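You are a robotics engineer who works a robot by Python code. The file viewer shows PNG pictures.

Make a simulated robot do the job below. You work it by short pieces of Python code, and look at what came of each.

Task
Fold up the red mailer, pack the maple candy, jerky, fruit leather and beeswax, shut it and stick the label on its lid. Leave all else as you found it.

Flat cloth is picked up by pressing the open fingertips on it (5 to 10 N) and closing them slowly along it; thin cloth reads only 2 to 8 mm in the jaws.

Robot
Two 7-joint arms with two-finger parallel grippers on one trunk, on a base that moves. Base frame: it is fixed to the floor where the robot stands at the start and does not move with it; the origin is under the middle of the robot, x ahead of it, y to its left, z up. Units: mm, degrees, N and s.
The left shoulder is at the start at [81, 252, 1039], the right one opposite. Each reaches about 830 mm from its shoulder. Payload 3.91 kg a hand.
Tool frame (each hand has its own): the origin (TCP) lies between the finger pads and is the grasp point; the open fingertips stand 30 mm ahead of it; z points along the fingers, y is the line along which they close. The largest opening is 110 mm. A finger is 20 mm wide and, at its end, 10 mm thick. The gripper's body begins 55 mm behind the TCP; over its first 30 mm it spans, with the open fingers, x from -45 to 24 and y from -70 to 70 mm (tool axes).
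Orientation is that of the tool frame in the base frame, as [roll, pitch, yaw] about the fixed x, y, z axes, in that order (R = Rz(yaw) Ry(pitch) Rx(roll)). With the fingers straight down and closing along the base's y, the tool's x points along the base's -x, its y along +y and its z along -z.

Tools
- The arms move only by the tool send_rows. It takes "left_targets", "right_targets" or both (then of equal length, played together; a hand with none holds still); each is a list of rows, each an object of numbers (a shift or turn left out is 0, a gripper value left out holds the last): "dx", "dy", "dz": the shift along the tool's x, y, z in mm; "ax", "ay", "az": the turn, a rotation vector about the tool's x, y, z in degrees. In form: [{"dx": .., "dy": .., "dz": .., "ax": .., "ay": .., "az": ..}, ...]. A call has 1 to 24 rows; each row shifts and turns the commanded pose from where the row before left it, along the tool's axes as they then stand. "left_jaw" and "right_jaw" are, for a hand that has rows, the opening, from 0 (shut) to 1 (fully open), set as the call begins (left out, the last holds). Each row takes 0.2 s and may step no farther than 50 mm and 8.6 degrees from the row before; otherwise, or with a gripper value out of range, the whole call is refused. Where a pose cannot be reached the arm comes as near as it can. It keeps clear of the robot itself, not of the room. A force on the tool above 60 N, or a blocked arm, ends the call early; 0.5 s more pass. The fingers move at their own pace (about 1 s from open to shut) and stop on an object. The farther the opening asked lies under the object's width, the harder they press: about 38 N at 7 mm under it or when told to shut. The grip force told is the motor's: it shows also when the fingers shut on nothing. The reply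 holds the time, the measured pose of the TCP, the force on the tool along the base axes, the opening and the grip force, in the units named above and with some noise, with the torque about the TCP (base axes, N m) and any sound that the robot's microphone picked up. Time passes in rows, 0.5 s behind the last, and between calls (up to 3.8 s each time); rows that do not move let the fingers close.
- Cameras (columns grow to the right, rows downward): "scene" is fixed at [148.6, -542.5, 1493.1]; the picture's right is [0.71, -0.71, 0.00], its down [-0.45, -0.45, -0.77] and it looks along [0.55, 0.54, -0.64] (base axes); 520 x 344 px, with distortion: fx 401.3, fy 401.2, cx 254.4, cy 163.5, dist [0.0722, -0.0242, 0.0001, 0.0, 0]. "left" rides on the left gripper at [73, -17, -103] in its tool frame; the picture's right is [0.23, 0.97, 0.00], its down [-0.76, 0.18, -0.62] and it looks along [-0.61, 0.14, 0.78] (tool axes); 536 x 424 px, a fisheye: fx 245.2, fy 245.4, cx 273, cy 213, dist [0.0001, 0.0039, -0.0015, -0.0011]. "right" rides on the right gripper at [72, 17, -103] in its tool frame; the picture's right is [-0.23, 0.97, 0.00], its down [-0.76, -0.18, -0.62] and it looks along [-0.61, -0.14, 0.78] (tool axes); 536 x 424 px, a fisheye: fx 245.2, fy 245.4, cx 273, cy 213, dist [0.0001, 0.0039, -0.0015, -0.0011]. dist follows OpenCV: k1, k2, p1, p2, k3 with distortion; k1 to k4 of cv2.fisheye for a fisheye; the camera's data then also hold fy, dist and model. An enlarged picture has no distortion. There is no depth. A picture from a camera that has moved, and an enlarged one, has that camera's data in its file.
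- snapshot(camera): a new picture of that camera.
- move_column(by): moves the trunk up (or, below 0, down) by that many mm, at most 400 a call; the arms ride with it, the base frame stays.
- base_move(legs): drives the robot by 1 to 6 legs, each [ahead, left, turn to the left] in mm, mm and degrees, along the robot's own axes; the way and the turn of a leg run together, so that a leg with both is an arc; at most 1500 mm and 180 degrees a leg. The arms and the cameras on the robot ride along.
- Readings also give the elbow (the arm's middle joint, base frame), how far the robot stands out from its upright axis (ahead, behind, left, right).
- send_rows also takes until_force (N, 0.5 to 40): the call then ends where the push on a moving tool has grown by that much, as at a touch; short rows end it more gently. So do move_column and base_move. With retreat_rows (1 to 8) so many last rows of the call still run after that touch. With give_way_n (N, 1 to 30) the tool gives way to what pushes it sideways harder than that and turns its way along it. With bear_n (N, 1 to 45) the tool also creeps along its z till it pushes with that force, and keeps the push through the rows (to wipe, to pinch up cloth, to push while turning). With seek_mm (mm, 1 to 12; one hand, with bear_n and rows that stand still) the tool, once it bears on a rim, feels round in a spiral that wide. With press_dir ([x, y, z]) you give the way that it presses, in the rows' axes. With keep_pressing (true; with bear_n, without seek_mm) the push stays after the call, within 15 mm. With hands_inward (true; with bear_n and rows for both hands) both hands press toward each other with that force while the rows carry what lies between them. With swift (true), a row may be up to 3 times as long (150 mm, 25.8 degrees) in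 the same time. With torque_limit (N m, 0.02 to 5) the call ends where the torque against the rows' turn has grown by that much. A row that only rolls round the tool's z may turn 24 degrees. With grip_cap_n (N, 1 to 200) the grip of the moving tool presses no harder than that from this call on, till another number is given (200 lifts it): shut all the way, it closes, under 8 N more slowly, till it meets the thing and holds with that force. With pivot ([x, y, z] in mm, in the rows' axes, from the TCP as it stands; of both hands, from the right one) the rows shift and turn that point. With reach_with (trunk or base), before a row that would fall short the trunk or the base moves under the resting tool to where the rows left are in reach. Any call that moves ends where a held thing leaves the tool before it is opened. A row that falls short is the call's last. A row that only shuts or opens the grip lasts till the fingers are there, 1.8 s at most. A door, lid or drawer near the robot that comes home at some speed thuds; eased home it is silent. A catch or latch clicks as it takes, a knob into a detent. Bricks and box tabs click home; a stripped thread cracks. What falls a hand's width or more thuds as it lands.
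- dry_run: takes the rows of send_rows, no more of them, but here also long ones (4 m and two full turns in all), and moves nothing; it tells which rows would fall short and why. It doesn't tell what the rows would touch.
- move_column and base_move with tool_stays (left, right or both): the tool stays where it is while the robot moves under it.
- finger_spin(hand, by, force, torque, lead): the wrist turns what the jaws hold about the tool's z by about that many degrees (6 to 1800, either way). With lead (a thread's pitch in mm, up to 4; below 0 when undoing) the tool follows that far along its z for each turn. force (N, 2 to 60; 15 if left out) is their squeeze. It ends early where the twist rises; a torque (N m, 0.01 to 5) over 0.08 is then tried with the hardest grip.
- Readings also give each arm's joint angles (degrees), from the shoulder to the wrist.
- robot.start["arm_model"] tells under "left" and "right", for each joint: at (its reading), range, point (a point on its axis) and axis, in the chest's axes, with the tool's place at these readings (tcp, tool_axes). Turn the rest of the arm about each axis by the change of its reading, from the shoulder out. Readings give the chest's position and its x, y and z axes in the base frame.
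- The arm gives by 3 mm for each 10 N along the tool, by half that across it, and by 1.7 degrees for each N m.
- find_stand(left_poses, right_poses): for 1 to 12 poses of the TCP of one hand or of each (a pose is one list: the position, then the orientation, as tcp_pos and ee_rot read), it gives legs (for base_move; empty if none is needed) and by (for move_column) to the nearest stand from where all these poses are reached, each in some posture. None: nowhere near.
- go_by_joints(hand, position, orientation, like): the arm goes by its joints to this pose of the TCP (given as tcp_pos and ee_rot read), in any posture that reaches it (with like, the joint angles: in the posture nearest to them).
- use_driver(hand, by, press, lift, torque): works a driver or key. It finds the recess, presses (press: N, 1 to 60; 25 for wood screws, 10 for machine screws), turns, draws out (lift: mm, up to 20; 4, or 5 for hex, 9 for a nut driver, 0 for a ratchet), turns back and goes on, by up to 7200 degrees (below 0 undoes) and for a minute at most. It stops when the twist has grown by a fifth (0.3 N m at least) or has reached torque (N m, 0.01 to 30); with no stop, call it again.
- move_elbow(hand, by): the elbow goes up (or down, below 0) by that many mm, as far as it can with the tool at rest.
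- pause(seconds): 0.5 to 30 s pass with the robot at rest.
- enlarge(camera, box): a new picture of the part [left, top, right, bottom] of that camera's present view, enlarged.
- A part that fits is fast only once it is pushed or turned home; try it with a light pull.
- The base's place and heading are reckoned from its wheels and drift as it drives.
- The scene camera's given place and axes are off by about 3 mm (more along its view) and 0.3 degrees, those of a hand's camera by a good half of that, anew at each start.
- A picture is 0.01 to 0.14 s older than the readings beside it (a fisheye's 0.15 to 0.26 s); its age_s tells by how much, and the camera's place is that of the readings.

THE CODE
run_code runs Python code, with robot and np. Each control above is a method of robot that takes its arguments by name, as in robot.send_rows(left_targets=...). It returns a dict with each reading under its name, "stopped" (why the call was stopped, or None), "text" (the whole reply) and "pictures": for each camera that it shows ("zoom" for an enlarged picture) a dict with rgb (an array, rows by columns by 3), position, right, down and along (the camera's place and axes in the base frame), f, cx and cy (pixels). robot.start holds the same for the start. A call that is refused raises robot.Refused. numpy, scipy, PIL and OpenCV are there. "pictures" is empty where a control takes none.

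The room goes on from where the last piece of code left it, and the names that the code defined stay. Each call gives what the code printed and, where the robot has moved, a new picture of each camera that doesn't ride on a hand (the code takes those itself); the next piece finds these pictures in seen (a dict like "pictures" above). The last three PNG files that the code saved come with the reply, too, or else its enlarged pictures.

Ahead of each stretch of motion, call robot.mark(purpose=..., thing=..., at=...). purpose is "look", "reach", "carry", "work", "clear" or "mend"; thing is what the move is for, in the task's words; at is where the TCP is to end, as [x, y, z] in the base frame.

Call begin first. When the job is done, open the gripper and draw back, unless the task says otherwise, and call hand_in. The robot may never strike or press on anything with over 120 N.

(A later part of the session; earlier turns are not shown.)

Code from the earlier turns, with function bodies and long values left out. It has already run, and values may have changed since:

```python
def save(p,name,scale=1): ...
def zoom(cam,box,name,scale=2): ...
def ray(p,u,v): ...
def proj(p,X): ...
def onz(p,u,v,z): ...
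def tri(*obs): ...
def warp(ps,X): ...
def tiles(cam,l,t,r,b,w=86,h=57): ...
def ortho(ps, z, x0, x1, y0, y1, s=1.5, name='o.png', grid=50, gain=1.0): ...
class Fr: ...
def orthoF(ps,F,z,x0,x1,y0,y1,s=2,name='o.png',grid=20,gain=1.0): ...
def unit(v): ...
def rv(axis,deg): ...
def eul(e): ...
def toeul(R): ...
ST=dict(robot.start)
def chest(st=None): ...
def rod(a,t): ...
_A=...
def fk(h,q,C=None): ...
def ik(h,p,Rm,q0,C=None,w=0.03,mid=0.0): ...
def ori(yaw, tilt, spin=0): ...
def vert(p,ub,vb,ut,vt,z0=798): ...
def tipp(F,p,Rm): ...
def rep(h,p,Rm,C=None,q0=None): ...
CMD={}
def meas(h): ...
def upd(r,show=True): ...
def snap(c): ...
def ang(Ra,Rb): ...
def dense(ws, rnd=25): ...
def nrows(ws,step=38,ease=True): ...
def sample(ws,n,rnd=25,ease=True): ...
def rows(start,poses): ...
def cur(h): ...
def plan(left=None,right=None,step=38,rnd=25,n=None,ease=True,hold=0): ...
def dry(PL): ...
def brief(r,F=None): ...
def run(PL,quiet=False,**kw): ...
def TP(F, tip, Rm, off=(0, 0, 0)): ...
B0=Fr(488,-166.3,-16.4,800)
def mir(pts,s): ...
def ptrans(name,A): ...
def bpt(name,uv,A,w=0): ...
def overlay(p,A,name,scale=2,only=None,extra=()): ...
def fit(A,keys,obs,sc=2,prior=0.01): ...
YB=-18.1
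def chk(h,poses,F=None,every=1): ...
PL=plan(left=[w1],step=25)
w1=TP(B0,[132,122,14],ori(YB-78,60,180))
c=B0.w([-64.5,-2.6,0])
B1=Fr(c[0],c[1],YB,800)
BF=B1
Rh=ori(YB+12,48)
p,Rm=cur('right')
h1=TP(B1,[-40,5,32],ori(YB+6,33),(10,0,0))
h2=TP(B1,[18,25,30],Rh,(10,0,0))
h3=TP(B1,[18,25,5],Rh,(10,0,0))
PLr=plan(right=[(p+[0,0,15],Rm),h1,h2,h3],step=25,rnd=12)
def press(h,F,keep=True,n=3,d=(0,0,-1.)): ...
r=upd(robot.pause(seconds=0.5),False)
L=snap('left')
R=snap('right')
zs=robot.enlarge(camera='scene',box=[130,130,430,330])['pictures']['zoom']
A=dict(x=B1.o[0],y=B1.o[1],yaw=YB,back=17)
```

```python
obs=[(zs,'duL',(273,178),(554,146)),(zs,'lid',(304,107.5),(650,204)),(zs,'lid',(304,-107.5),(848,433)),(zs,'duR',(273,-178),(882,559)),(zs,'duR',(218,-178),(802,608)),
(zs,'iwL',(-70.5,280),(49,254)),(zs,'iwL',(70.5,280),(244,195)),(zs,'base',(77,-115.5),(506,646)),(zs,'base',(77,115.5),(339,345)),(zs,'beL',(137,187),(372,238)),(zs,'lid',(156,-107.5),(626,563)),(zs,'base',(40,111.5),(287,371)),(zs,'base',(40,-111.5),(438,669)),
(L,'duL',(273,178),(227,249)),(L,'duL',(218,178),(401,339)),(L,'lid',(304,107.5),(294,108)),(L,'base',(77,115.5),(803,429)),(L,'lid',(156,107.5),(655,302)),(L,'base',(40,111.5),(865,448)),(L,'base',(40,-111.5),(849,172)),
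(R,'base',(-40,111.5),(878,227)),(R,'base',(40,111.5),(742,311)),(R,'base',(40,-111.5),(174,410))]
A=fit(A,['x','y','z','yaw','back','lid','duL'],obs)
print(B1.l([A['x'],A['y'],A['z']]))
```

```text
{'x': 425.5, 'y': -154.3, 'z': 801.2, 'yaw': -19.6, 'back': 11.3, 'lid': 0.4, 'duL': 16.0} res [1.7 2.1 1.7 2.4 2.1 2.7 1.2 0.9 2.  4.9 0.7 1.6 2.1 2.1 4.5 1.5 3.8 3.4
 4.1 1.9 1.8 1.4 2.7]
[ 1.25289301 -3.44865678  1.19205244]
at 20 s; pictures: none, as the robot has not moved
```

```python
YB=-19.6; B1=Fr(425.5,-154.3,YB,800); BF=B1
def backarc(th,r0=102,v=110,tilt=68,yaw=-90,off=15):
    t=np.radians(th)
    return TP(B1,[77+r0*np.cos(t)+off*np.sin(t),v,2+r0*np.sin(t)-off*np.cos(t)],ori(YB+yaw,tilt,180))
ws=[backarc(19,111,118,63,-79),backarc(26,106,110,66,-82),backarc(38,yaw=-86),backarc(50,yaw=-89),backarc(62),backarc(74)]
PL=plan(left=ws,step=16,rnd=6,hold=2)
chk('left',PL['left'],every=3); dry(PL)
robot.mark(purpose='work',thing='red mailer back wall',at=ws[-1][0].tolist())
r=run(PL)
L=snap('left'); R=snap('right'); 
zs=robot.enlarge(camera='scene',box=[110,110,460,344])['pictures']['zoom']
A.update(back=74,lid=0,duL=15,z=802)
overlay(zs,A,'z1.png'); overlay(L,A,'L.png')
```

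```text
l 0 tip [187. 130.  18.] q [ 76.  18. -45.  47. 104. -66.  97.] e 0.0 elb [-156.  360.  176.] wr [146. 319. 124.]
l 3 tip [174. 110.  42.] q [ 76.  15. -40.  45. 106. -73.  93.] e 0.0 elb [-152.  347.  175.] wr [151. 311. 129.]
l 6 tip [148. 110.  76.] q [ 76.  18. -40.  54. 108. -78.  96.] e 0.0 elb [-158.  365.  175.] wr [146. 314. 159.]
l 9 tip [120. 110.  96.] q [ 72.  23. -41.  67. 109. -75. 103.] e 0.0 elb [-179.  393.  166.] wr [120. 314. 178.]
l 11 tip [120. 110.  96.] q [ 72.  24. -41.  67. 109. -75. 103.] e 0.0 elb [-179.  393.  166.] wr [120. 314. 178.]
dry 12 rows: every row is in reach
t=22.3 stop=None
 l tcp [584.6 -64.4 907.6] tip(box) [119.8 110.3  96.3] F [ 2.   3.1 -4.6] w 0.1 g 30 err [0.3 0.2 0.4] 0.1 q [73, 24, -43, 67, 110, -74, 103]
 r tcp [ 435.3 -130.1  829.1] tip(box) [23.1 31.5  9.4] F [ 1.2 -0.3 18.3] w 83.0 g 0 err None  q [82, 21, -97, 116, 6, -87, 91]
  | left_mean force: [2.51, 1.72, -5.0]
  | right_mean force: [-0.25, -0.19, 18.12]
  | left joints allow a turn about the tool's z of: [270.0, -70.0]
at 22 s; pictures: scene, z1.png, L.png
```

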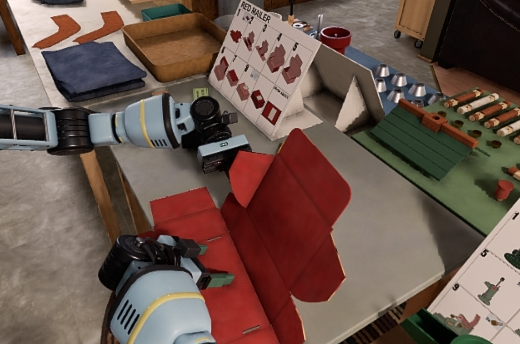

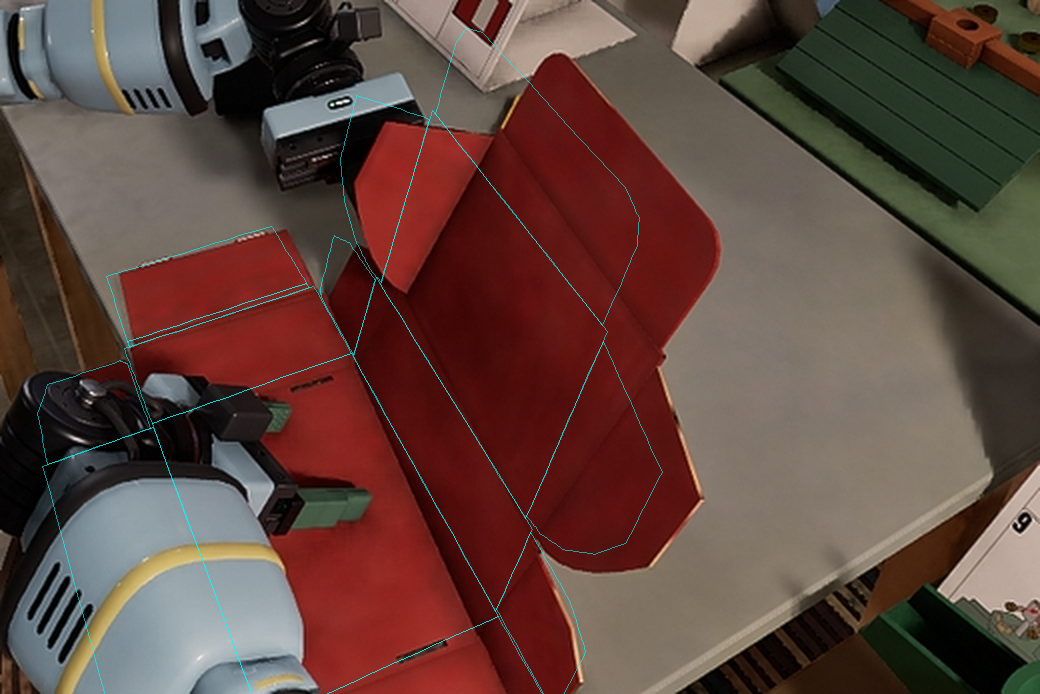

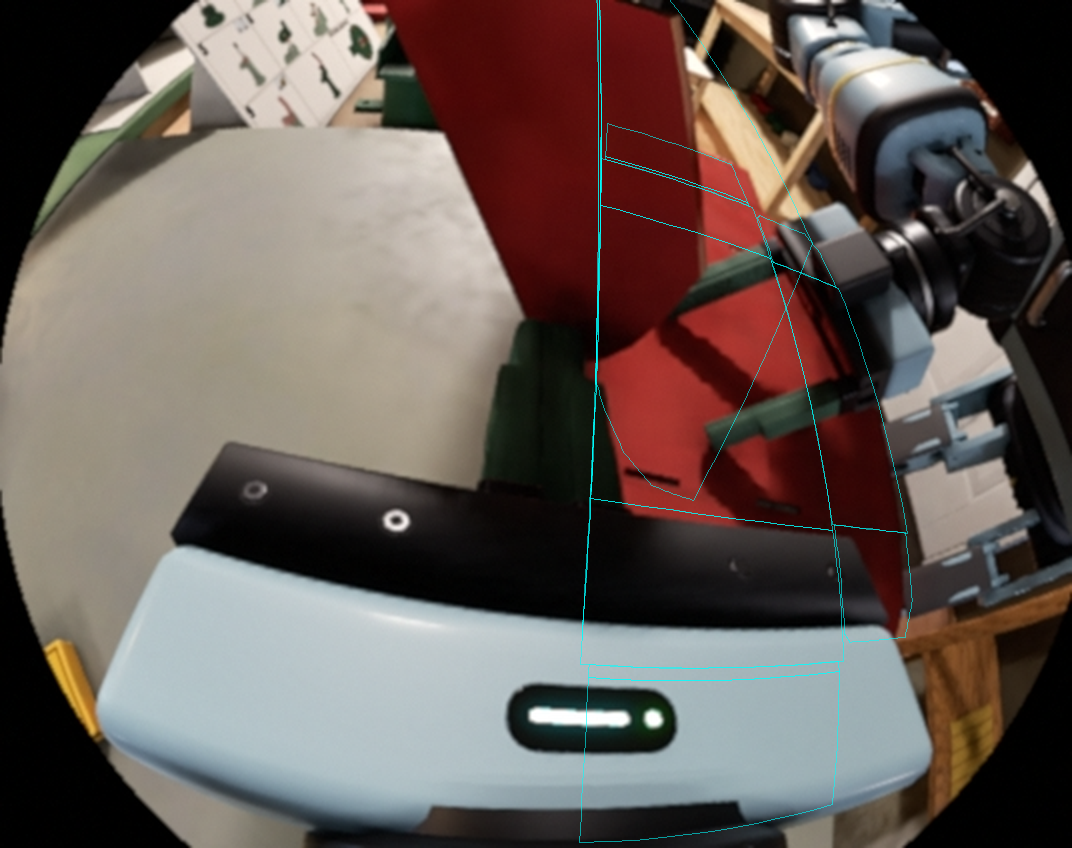

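```python
obs=[(zs,'duL',(273,178),(387,123)),(zs,'duL',(218,178),(356,184)),(zs,'lid',(304,107.5),(500,133)),(zs,'lid',(304,-107.5),(664,356)),(zs,'duR',(273,-178),(702,498)),(zs,'duR',(218,-178),(651,567)),
(zs,'iwL',(-70.5,280),(120,274)),(zs,'iwL',(70.5,280),(285,230)),(zs,'base',(77,-115.5),(477,626)),(zs,'base',(77,115.5),(358,358)),(zs,'lid',(156,107.5),(407,292)),(zs,'base',(40,111.5),(312,383)),(zs,'base',(40,-111.5),(422,651)),
(L,'duL',(273,178),(678,17)),(L,'duL',(218,178),(703,277)),(L,'base',(40,111.5),(652,477)),(L,'base',(-40,111.5),(778,507))]
A.update(back=60,duL=55)
A=fit(A,['x','y','z','yaw','back','lid','duL','pitch'],obs)
print(B1.l([A['x'],A['y'],A['z']]))
Bn=Fr(A['x'],A['y'],A['yaw'],800); p,Rm=meas('left'); print(Bn.l(p+30*Rm[:,2])); p,Rm=meas('right'); print(Bn.l(p+30*Rm[:,2]))
overlay(zs,A,'z1.png'); overlay(L,A,'L.png'); overlay(R,A,'R.png')
```

```text
{'x': 417.9, 'y': -154.9, 'z': 800.1, 'yaw': -23.5, 'back': 59.0, 'lid': 2.4, 'duL': 59.2, 'pitch': 1.1} res [2.5 0.1 4.  1.9 2.4 1.  1.5 2.9 4.3 4.7 2.3 0.5 1.4 3.3 4.9 5.3 4.2]
[-6.93244492 -3.09046345  0.08488952]
[118.68684447 121.72597986  96.31327211]
[27.58396106 36.5067672   9.37877266]
at 22 s; pictures: z1.png, L.png, R.png
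```

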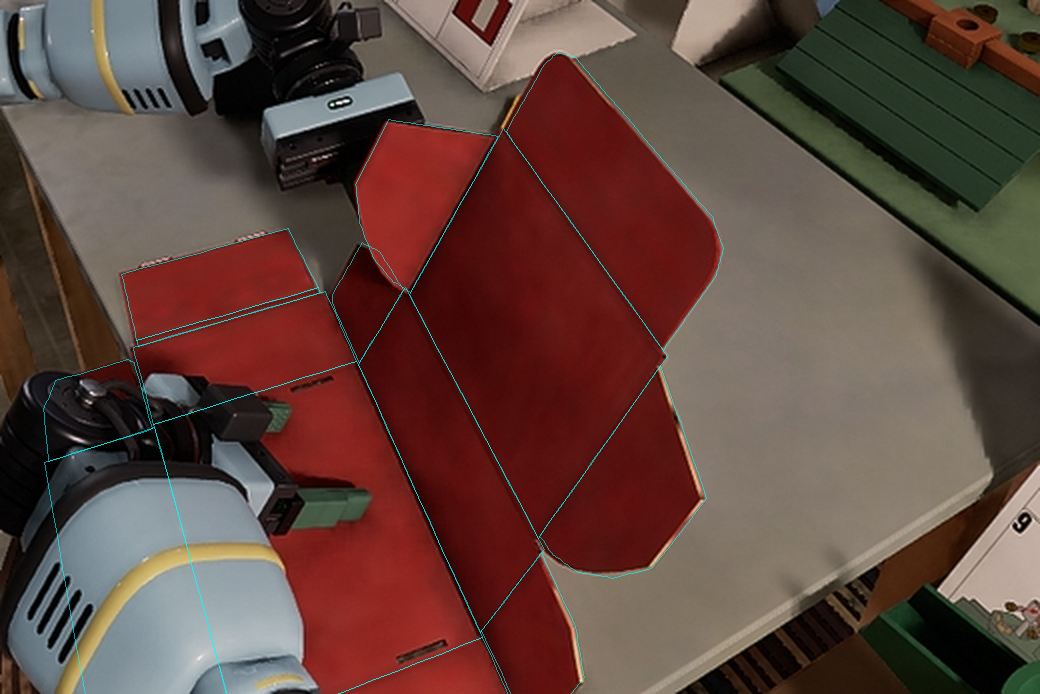

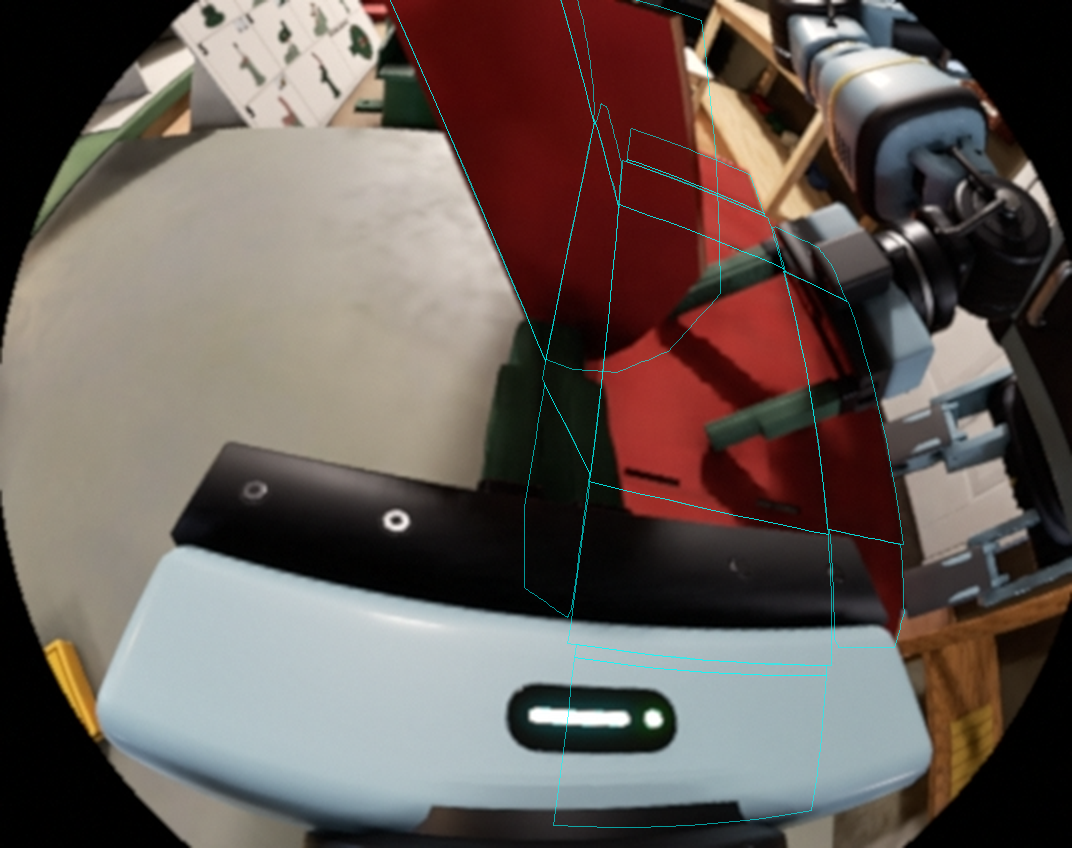

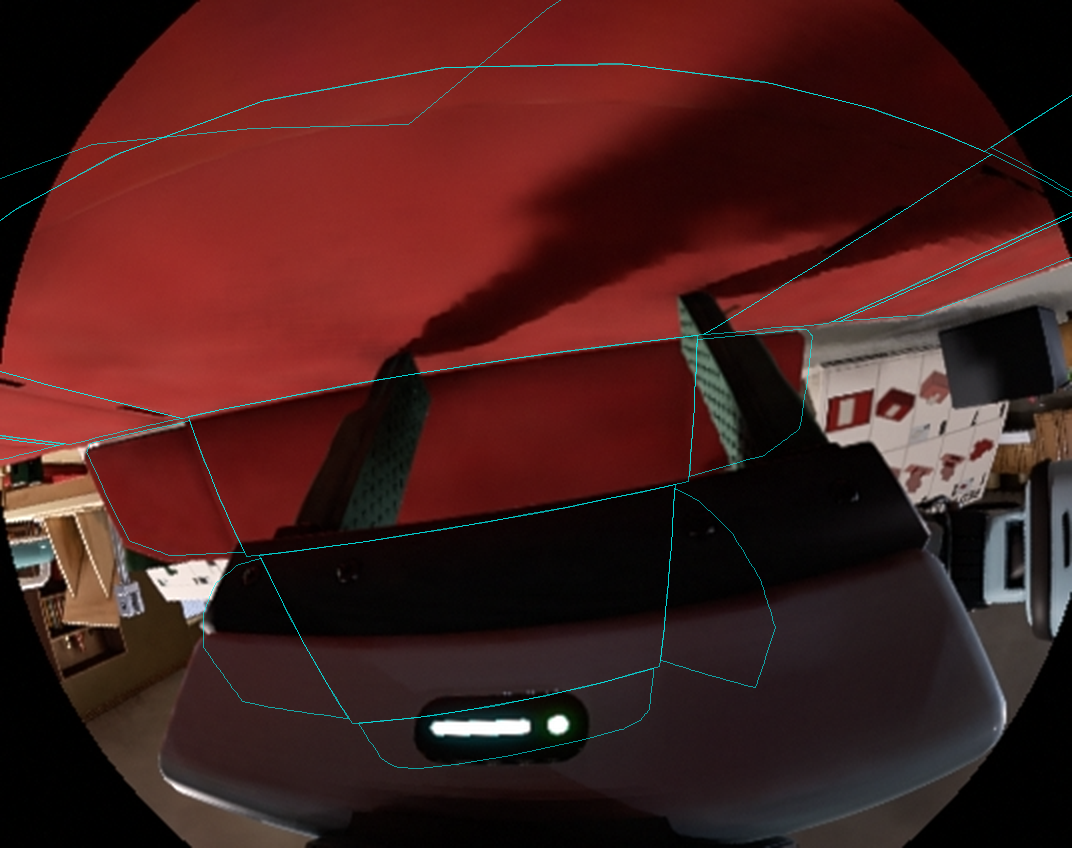

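```python
YB=-23.3; B1=Fr(418.5,-154.7,YB,800); BF=B1
ws=[backarc(56,102,121,68,-86),backarc(38,104,118,68,-83)]
PL=plan(left=ws,step=20,rnd=6,hold=2)
chk('left',PL['left'],every=3)
robot.mark(purpose='mend',thing='red mailer back wall',at=ws[-1][0].tolist())
r=run(PL)
L=snap('left'); R=snap('right'); 
zs=robot.enlarge(camera='scene',box=[110,110,460,344])['pictures']['zoom']
A.update(back=40,lid=0,duL=40,pitch=0,z=801)
overlay(zs,A,'z1.png'); overlay(L,A,'L.png')
```

```text
l 0 tip [127. 121.  91.] q [ 74.  23. -42.  63. 110. -75. 101.] e 0.0 elb [-190.  380.  171.] wr [113. 324. 173.]
l 3 tip [164. 119.  59.] q [ 77.  15. -41.  46. 108. -76.  93.] e 0.0 elb [-165.  343.  180.] wr [141. 321. 142.]
l 6 tip [168. 118.  54.] q [ 77.  14. -40.  44. 107. -76.  92.] e 0.0 elb [-162.  336.  180.] wr [143. 321. 137.]
t=23.8 stop=None
 l tcp [628.6 -84.5 868.9] tip(box) [168.7 119.9  57.9] F [1.4 4.6 0.1] w 0.1 g 29 err [1.1 1.7 3.5] 0.6 q [78, 15, -42, 44, 110, -75, 91]
 r tcp [ 435.2 -129.9  829.1] tip(box) [27.2 36.1  9.5] F [ 0.8 -1.1 18.7] w 83.0 g 0 err None  q [82, 21, -97, 116, 6, -87, 91]
  | left_mean force: [3.51, 4.05, 0.36]
  | right_mean force: [0.39, 0.08, 18.69]
  | left joints allow a turn about the tool's z of: [260.0, -80.0]
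at 24 s; pictures: scene, z1.png, L.png
```

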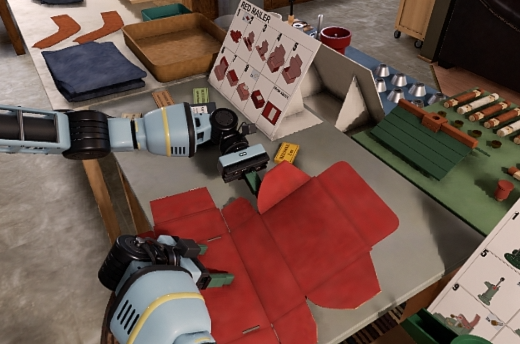

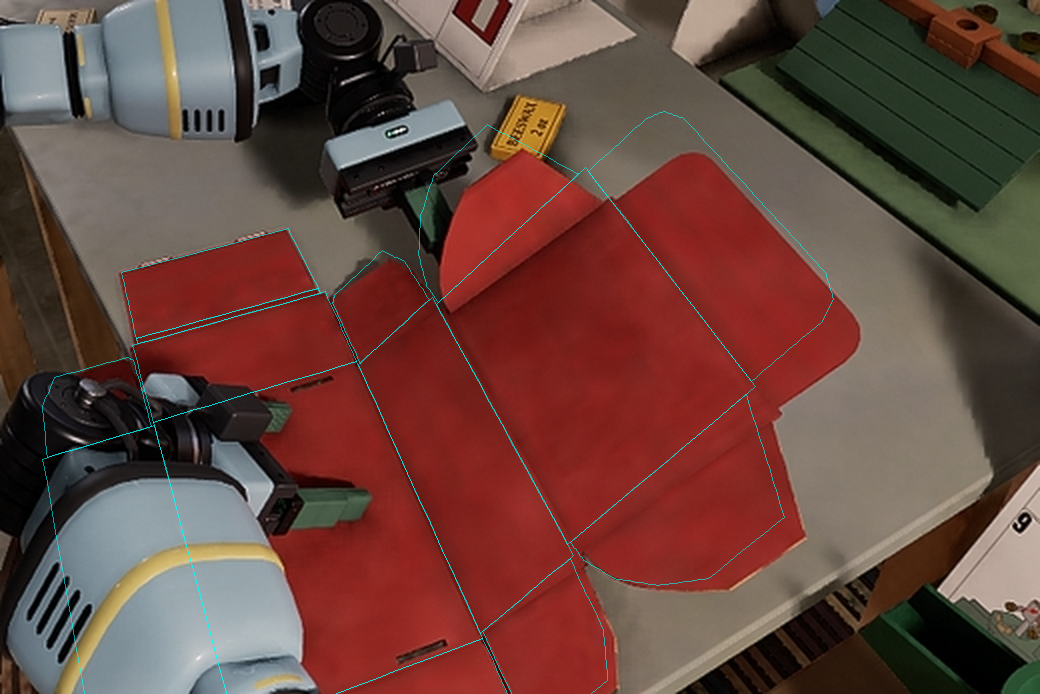

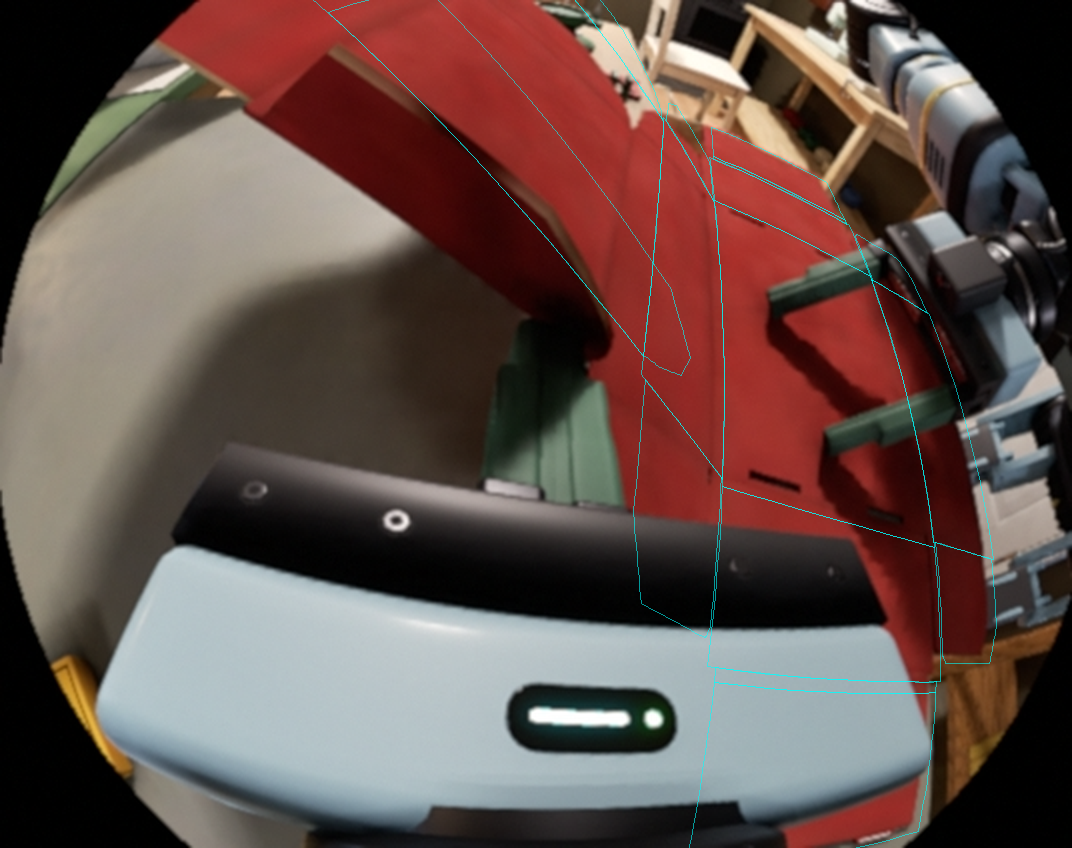

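```python
ws=[TP(B1,[168,133,50],ori(YB-81,68,180)),TP(B1,[166,128,19],ori(YB-79,66,180))]
PL=plan(left=ws,step=18,rnd=6,hold=1)
chk('left',PL['left'],every=3)
robot.mark(purpose='mend',thing='red mailer back wall',at=ws[-1][0].tolist())
r=run(PL)
r=press('right',30)
L=snap('left'); R=snap('right'); 
zs=robot.enlarge(camera='scene',box=[110,110,460,344])['pictures']['zoom']
A.update(back=26,lid=0,duL=35,pitch=0,z=801)
overlay(zs,A,'z1.png'); overlay(L,A,'L.png')
```

```text
l 0 tip [168. 127.  52.] q [ 77.  15. -41.  45. 108. -75.  92.] e 0.0 elb [-166.  344.  179.] wr [139. 329. 134.]
l 3 tip [166. 128.  19.] q [ 74.  15. -39.  45. 105. -72.  91.] e 0.0 elb [-176.  340.  164.] wr [128. 325. 108.]
l 4 tip [166. 128.  19.] q [ 74.  15. -39.  45. 104. -72.  92.] e 0.0 elb [-176.  340.  164.] wr [128. 325. 108.]
t=26.0 stop=None
 l tcp [627.3 -75.  832. ] tip(box) [165.4 128.8  19.9] F [-0.1  1.  -0.1] w 0.1 g 30 err [-0.1  1.   0.8] 0.3 q [74, 16, -42, 45, 107, -71, 91]
 r tcp [ 434.9 -130.3  829.1] tip(box) [27.1 35.6  9.5] F [-0.3  0.5 18.2] w 83.0 g 0 err None  q [82, 21, -97, 116, 6, -87, 91]
  | left joints allow a turn about the tool's z of: [260.0, -80.0]
t=26.8 stop=None
 l tcp [627.1 -75.  832.8] tip(box) [165.2 128.8  20.7] F [ 0.1 -0.1  0. ] w 0.1 g 30 err [-0.3  1.   1.6] 0.3 q [74, 16, -42, 45, 107, -71, 91]
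 r tcp [ 435.7 -129.6  828.8] tip(box) [27.7 36.7  9.4] F [-0.1  0.6 29.6] w 83.0 g 0 err [ 0.8  0.7 -0.3] 0.6 q [82, 21, -97, 115, 5, -87, 91]
  | left_mean force: [0.15, -0.09, 0.06]
  | right_mean force: [-0.51, -0.43, 25.78]
  | right joints allow a turn about the tool's z of: [140.0, -320.0]
at 27 s; pictures: scene, z1.png, L.png
```

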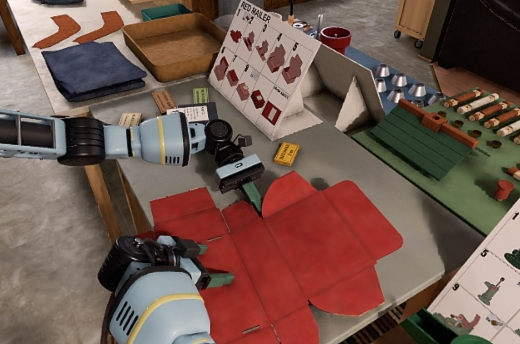

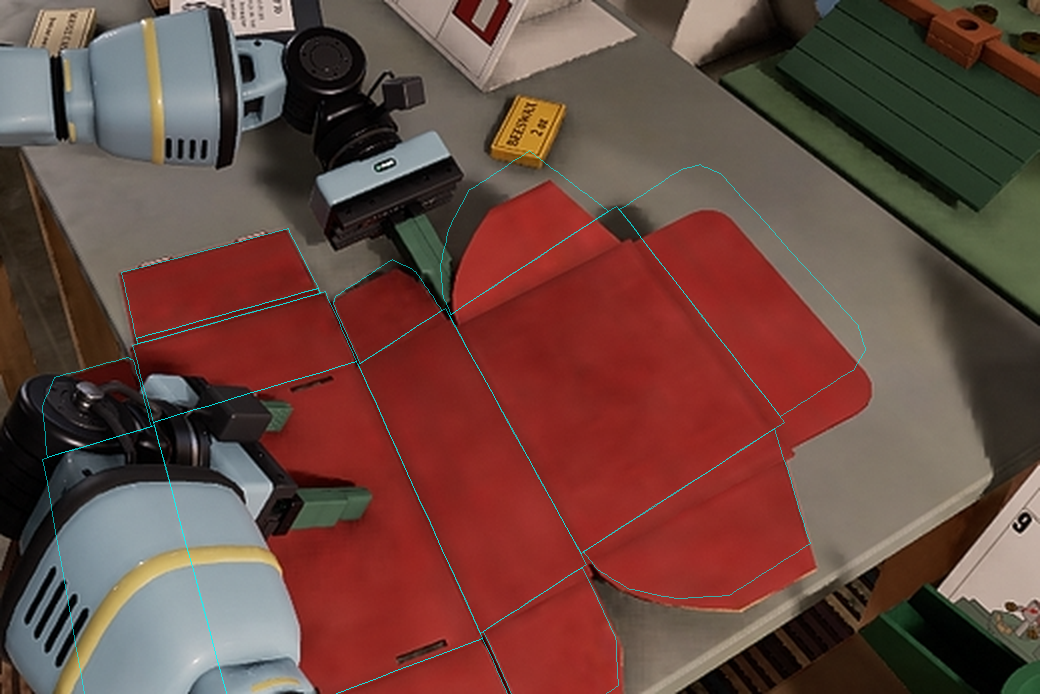

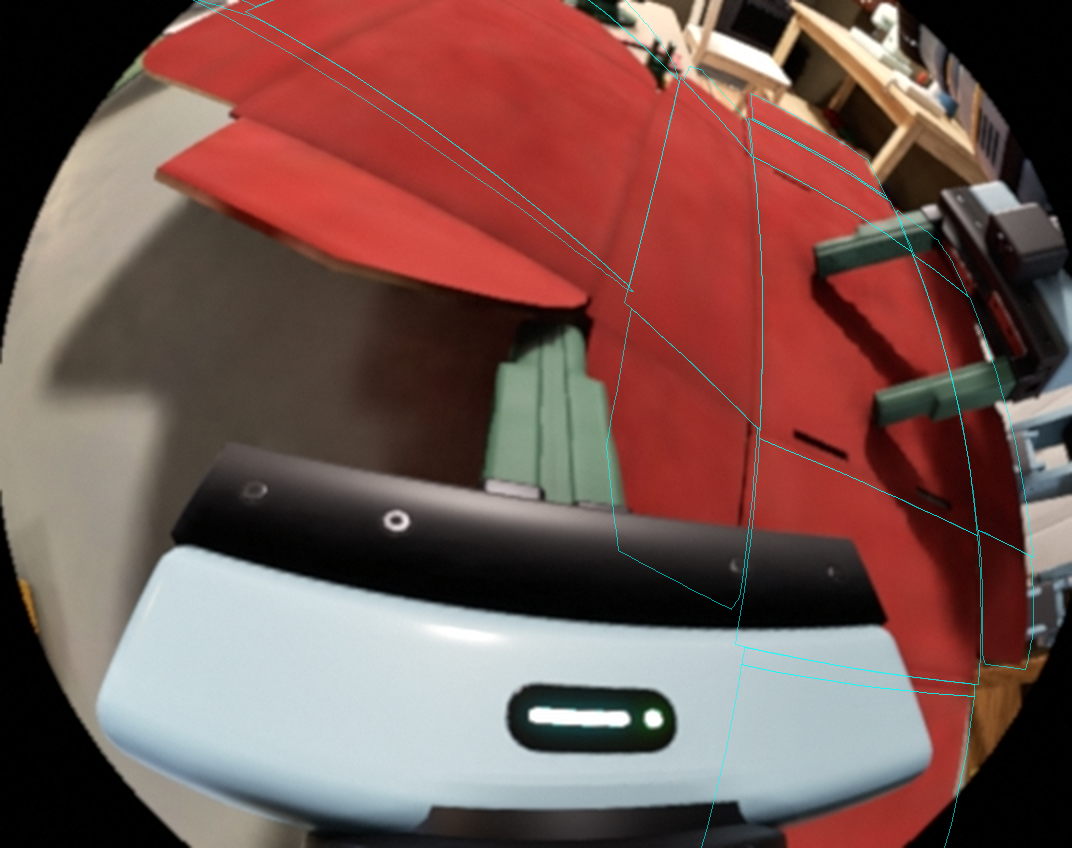

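```python
obs=[(zs,'duL',(273,178),(549,181)),(zs,'lid',(304,107.5),(629,240)),(zs,'lid',(304,-107.5),(793,456)),(zs,'duR',(273,-178),(816,568)),(zs,'duR',(218,-178),(740,609)),
(zs,'iwL',(-70.5,280),(120,274)),(zs,'iwL',(70.5,280),(285,230)),(zs,'base',(77,-115.5),(477,626)),(zs,'base',(77,115.5),(358,358)),(zs,'lid',(156,107.5),(458,324)),(zs,'base',(40,111.5),(312,383)),(zs,'base',(40,-111.5),(422,651)),
(L,'duL',(273,178),(156,175)),(L,'lid',(304,107.5),(232,113)),(L,'lid',(156,107.5),(589,298)),(L,'base',(40,111.5),(821,444)),(L,'base',(-40,111.5),(932,496))]
A=fit(A,['x','y','z','yaw','back','lid','duL'],obs)
for n,uv in [('lid',(156,107.5)),('lid',(175,107.5))]: print(B1.l(bpt(n,uv,A)).round(1))
```

```text
{'x': 418.3, 'y': -155.9, 'z': 801.3, 'yaw': -23.3, 'back': 14.9, 'lid': 0.5, 'duL': 28.6} res [1.8 0.5 1.5 1.6 2.1 1.4 2.7 5.2 5.2 1.5 1.1 1.8 2.1 1.6 3.8 4.9 5.5]
[153.7 106.3  21.6]
[172.  106.2  26.6]
at 27 s; pictures: none, as the robot has not moved
```

```python
B1=Fr(418.5,-155.5,YB,800); BF=B1
w0=[TP(B1,[172,122,11],ori(YB-78,66,180)),TP(B1,[171,86,11],ori(YB-78,66,180))]
PL0=plan(left=w0,step=14,rnd=4)
ws=[w0[-1],backarc(26,92,86,68,-81),backarc(38,88,86,70,-85)]+[backarc(t,86,86,72,-90,14) for t in (52,65,78,91,104,115,125,134)]
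P1=sample(ws,16,rnd=5)
PL={'left':PL0['left']+P1+[P1[-1]]*3}
chk('left',PL['left'],every=4); dry(PL)
```

```text
l 0 tip [169. 125.  14.] q [ 75.  14. -41.  43. 106. -71.  90.] e 0.0 elb [-173.  336.  167.] wr [129. 322. 104.]
l 4 tip [171.  86.  11.] q [ 73.  11. -40.  44. 102. -68.  93.] e 0.0 elb [-172.  316.  159.] wr [129. 283. 100.]
l 8 tip [153.  86.  47.] q [ 75.  11. -39.  44. 106. -77.  90.] e 0.0 elb [-166.  320.  169.] wr [138. 293. 121.]
l 12 tip [117.  86.  79.] q [ 72.  17. -40.  59. 110. -78.  97.] e 0.0 elb [-187.  350.  158.] wr [117. 295. 147.]
l 16 tip [67. 86. 88.] q [ 65.  25. -40.  77. 110. -73. 104.] e 0.0 elb [-227.  386.  138.] wr [ 67. 295. 156.]
l 20 tip [27. 86. 74.] q [ 59.  29. -40.  87. 110. -70. 106.] e 0.0 elb [-261.  404.  123.] wr [ 27. 295. 142.]
l 23 tip [27. 86. 74.] q [ 59.  29. -40.  87. 110. -70. 106.] e 0.0 elb [-261.  404.  123.] wr [ 27. 295. 142.]
dry 24 rows: every row is in reach
at 27 s; pictures: scene
```

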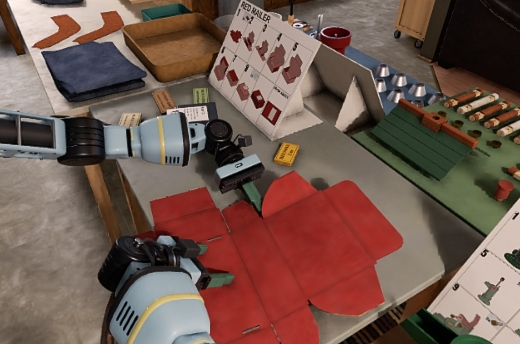

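```python
robot.mark(purpose='work',thing='red mailer back wall',at=PL['left'][-1][0].tolist())
r=run({'left':PL['left'][:10]})
L=snap('left')
zs=robot.enlarge(camera='scene',box=[110,110,460,344])['pictures']['zoom']
A.update(back=50,lid=0,duL=29)
overlay(zs,A,'z1.png'); overlay(L,A,'L.png')
```

```text
t=29.2 stop=None
 l tcp [ 599.9 -103.8  864.9] tip(box) [147.2  90.8  55.3] F [ 3.1  7.2 -1.4] w 0.1 g 30 err [ 3.   4.  -0.3] 0.5 q [76, 12, -40, 45, 109, -78, 89]
 r tcp [ 435.3 -129.   828.8] tip(box) [26.8 37.8  9.4] F [-1.   0.1 30. ] w 83.0 g 0 err None  q [82, 21, -97, 116, 5, -87, 91]
  | left joints allow a turn about the tool's z of: [260.0, -80.0]
at 29 s; pictures: scene, z1.png, L.png
```

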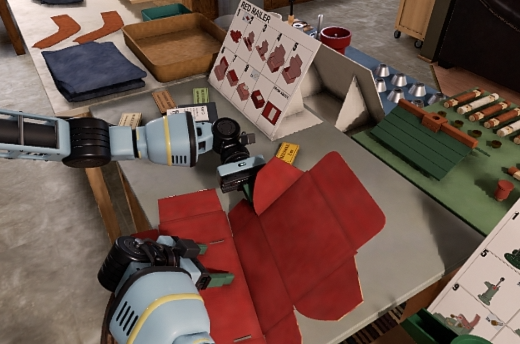

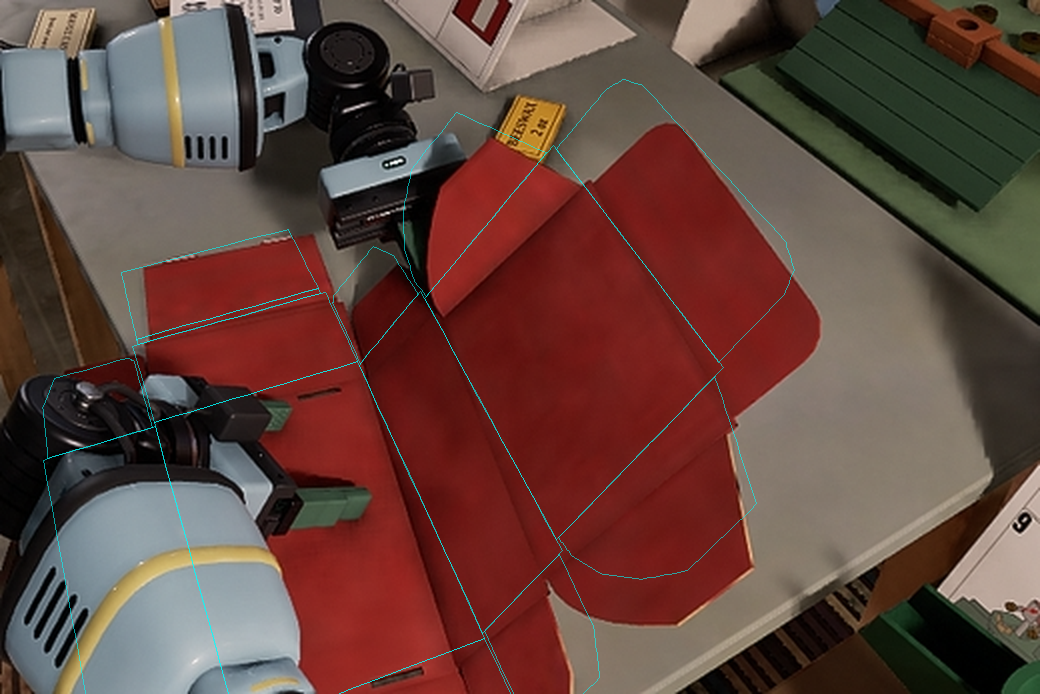

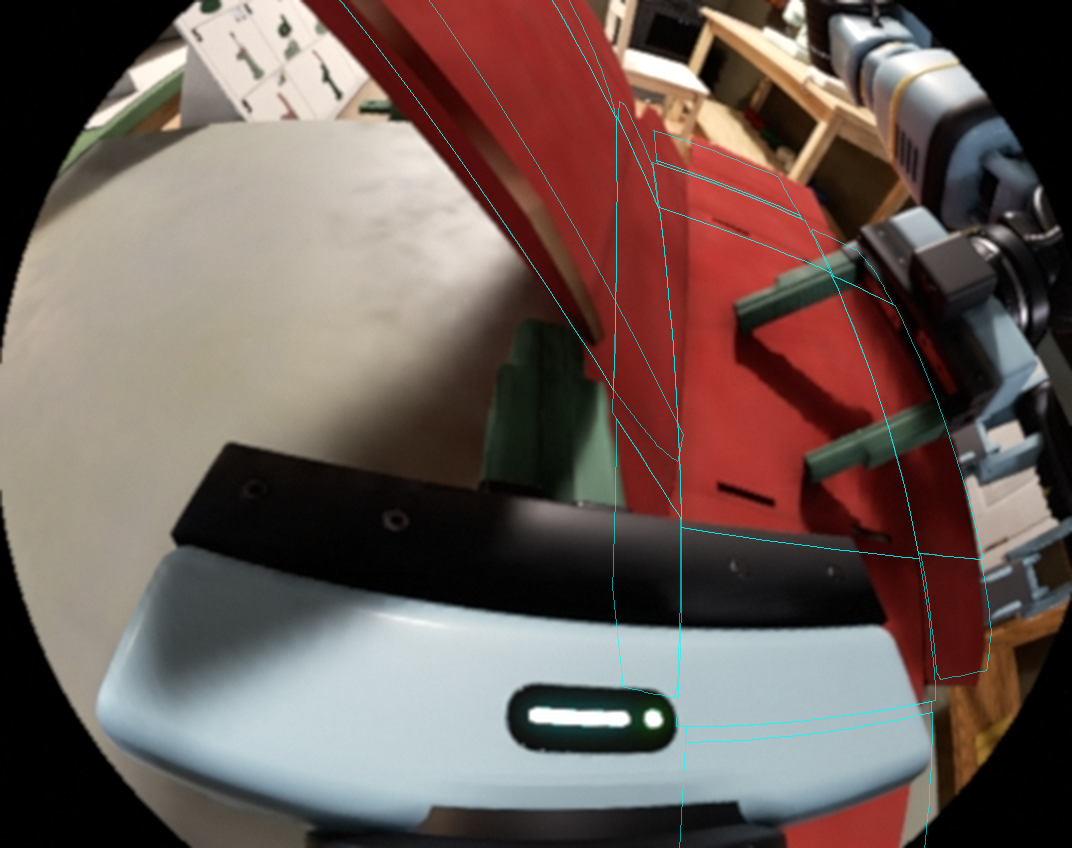

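```python
obs=[(zs,'duL',(273,178),(495,139)),(zs,'lid',(304,107.5),(590,182)),(zs,'lid',(304,-107.5),(737,424)),(zs,'duR',(273,-178),(753,567)),(zs,'duR',(218,-178),(678,625)),
(zs,'iwL',(-70.5,280),(143,267)),(zs,'iwL',(70.5,280),(314,236)),(zs,'base',(77,-115.5),(454,662)),(zs,'base',(77,115.5),(364,370)),(zs,'lid',(156,107.5),(444,315)),(zs,'base',(40,111.5),(320,393)),(zs,'base',(40,-111.5),(398,677)),(zs,'lid',(156,-107.5),(546,581)),
(L,'base',(40,111.5),(746,494)),(L,'base',(40,-111.5),(731,226))]
A=fit(A,['x','y','z','yaw','back','lid','duL'],obs)
Bn=Fr(A['x'],A['y'],A['yaw'],800)
for h in('left','right'):
    p,Rm=meas(h); print(Bn.l(p+30*Rm[:,2]).round(1))
print(B0.l(Bn.o))
zl=zoom('left',[220,120,360,260],'z2.png'); overlay(zl,A,'z3.png')
zq=zoom('scene',[215,165,285,225],'z1.png')
```

```text
{'x': 406.5, 'y': -158.0, 'z': 802.9, 'yaw': -29.1, 'back': 44.5, 'lid': 1.1, 'duL': 31.6} res [2.7 1.4 0.3 1.4 1.5 1.  2.  2.7 5.8 2.2 0.8 1.6 1.7 3.9 2.1]
[146.6 113.2  55.3]
[32.2 48.3  9.4]
[-80.53996334 -15.01414053   0.        ]
at 29 s; pictures: z2.png, z3.png, z1.png
```

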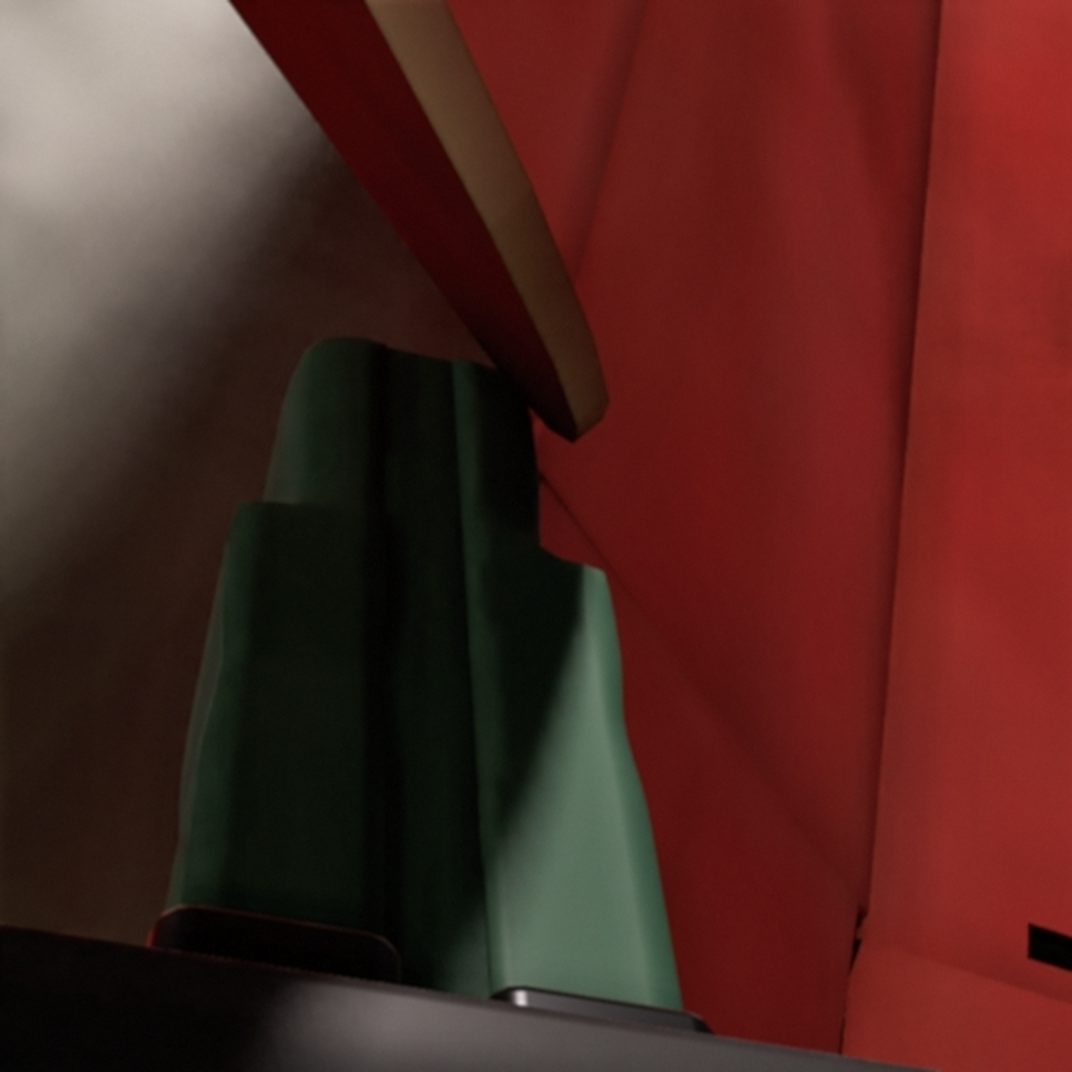

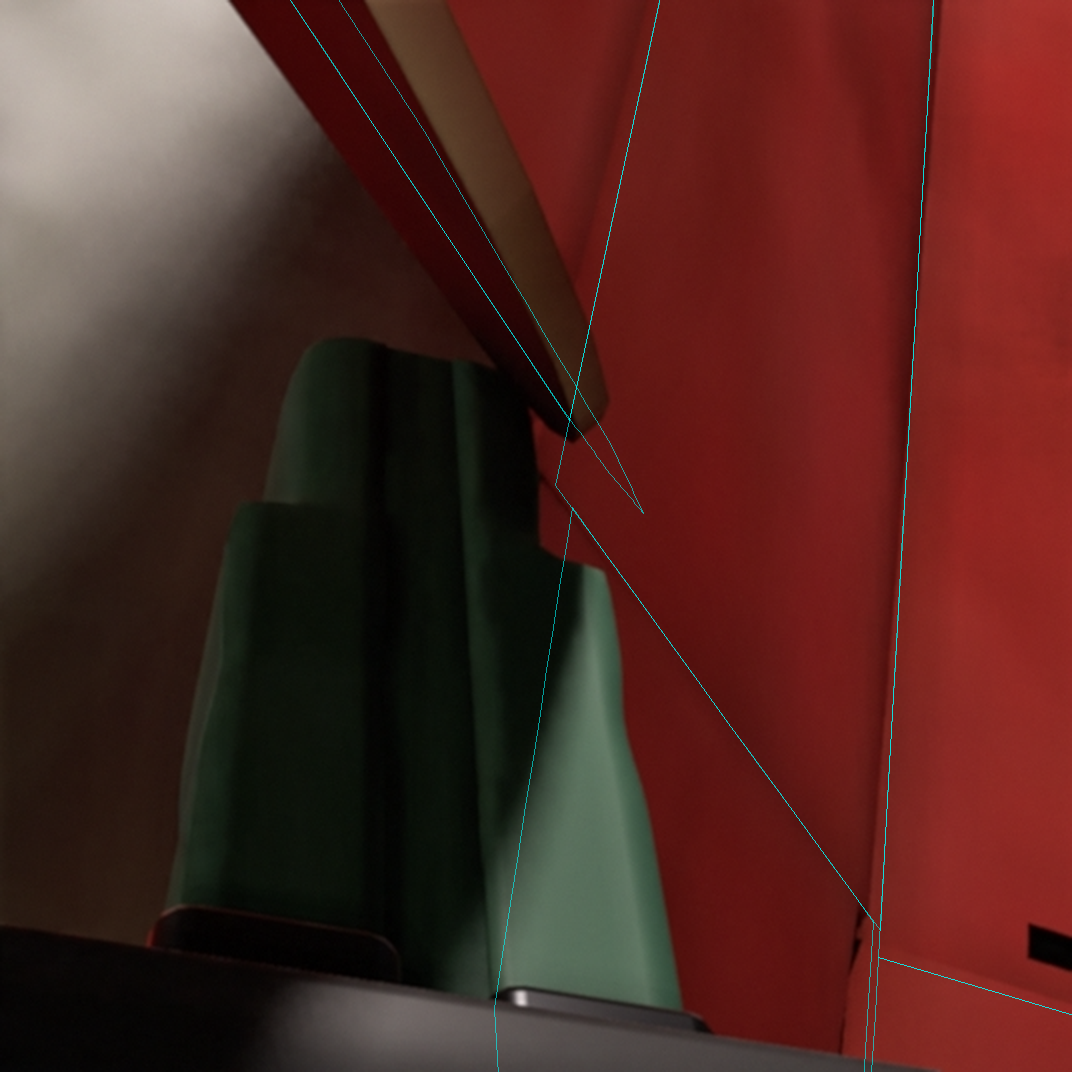

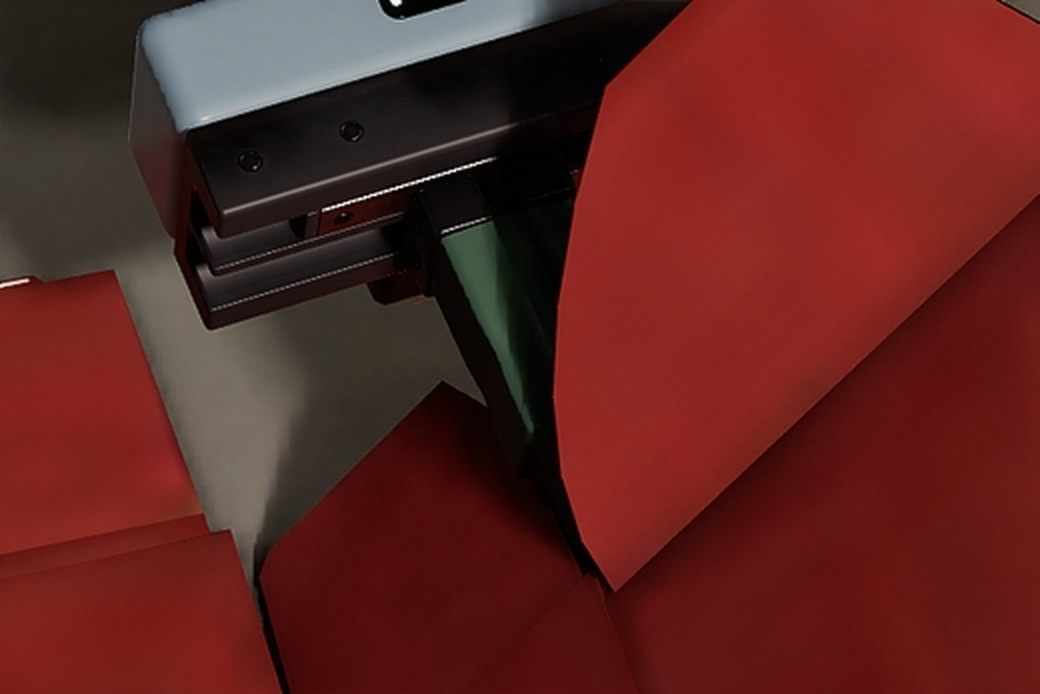

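```python
YB=-29.1; B1=Fr(406.5,-158,YB,800); BF=B1
def barc(th,r0,off,v,tilt,yaw,spin):
    t=np.radians(th)
    return TP(B1,[77+r0*np.cos(t)+off*np.sin(t),v,2+r0*np.sin(t)-off*np.cos(t)],ori(YB+yaw,tilt,spin))
print(B1.l(cur('left')[0]+30*cur('left')[1][:,2]))
ths=np.linspace(52,134,13)
P1=[barc(t,87,11,np.interp(t,[45,90,135],[109,107,104]),71,np.interp(t,[45,90,135],[-81,-86,-86]),180+(t-45)) for t in ths]
PL={'left':P1+[P1[-1]]*3}
chk('left',PL['left'],every=4); dry(PL)
```

```text
[145.62766198 108.28607988  55.61753744]
l 0 tip [139. 109.  64.] q [ 74.  14. -40.  51. 108. -77.  86.] e 0.0 elb [-198.  325.  165.] wr [110. 315. 135.]
l 4 tip [104. 107.  85.] q [ 71.  19. -40.  65. 109. -78.  66.] e 0.0 elb [-222.  348.  153.] wr [ 85. 315. 157.]
l 8 tip [ 63. 106.  88.] q [ 65.  24. -39.  77. 109. -76.  43.] e 0.0 elb [-255.  369.  138.] wr [ 48. 313. 160.]
l 12 tip [ 24. 104.  72.] q [ 59.  28. -38.  86. 108. -74.  16.] e 0.0 elb [-290.  381.  121.] wr [ 10. 312. 144.]
l 15 tip [ 24. 104.  72.] q [ 59.  28. -39.  86. 109. -73.  16.] e 0.0 elb [-290.  383.  123.] wr [ 10. 312. 144.]
dry 16 rows: every row is in reach
at 29 s; pictures: scene
```

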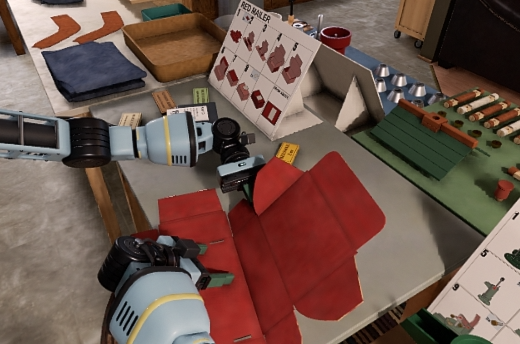

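```python
robot.mark(purpose='work',thing='red mailer back wall',at=P1[-1][0].tolist())
r=run({'left':P1[:10]})
L=snap('left');R=snap('right')
zs=robot.enlarge(camera='scene',box=[80,90,460,344])['pictures']['zoom']
A.update(back=113.5,lid=0,duL=31,z=802)
overlay(zs,A,'z1.png'); overlay(L,A,'L.png'); overlay(R,A,'R.png')
```

```text
t=31.7 stop=None
 l tcp [516.8 -64.4 895.7] tip(box) [ 53.  107.1  86. ] F [ 2.3  3.8 -0.2] w 0.1 g 30 err [ 1.2  1.3 -0.2] 0.5 q [62, 24, -36, 80, 107, -77, 36]
 r tcp [ 435.4 -129.2  828.8] tip(box) [32.3 48.3  9.4] F [-0.4  0.3 30.8] w 83.0 g 0 err None  q [82, 21, -97, 116, 5, -87, 91]
  | left joints allow a turn about the tool's z of: [210.0, -140.0]
at 32 s; pictures: scene, z1.png, L.png, R.png
```

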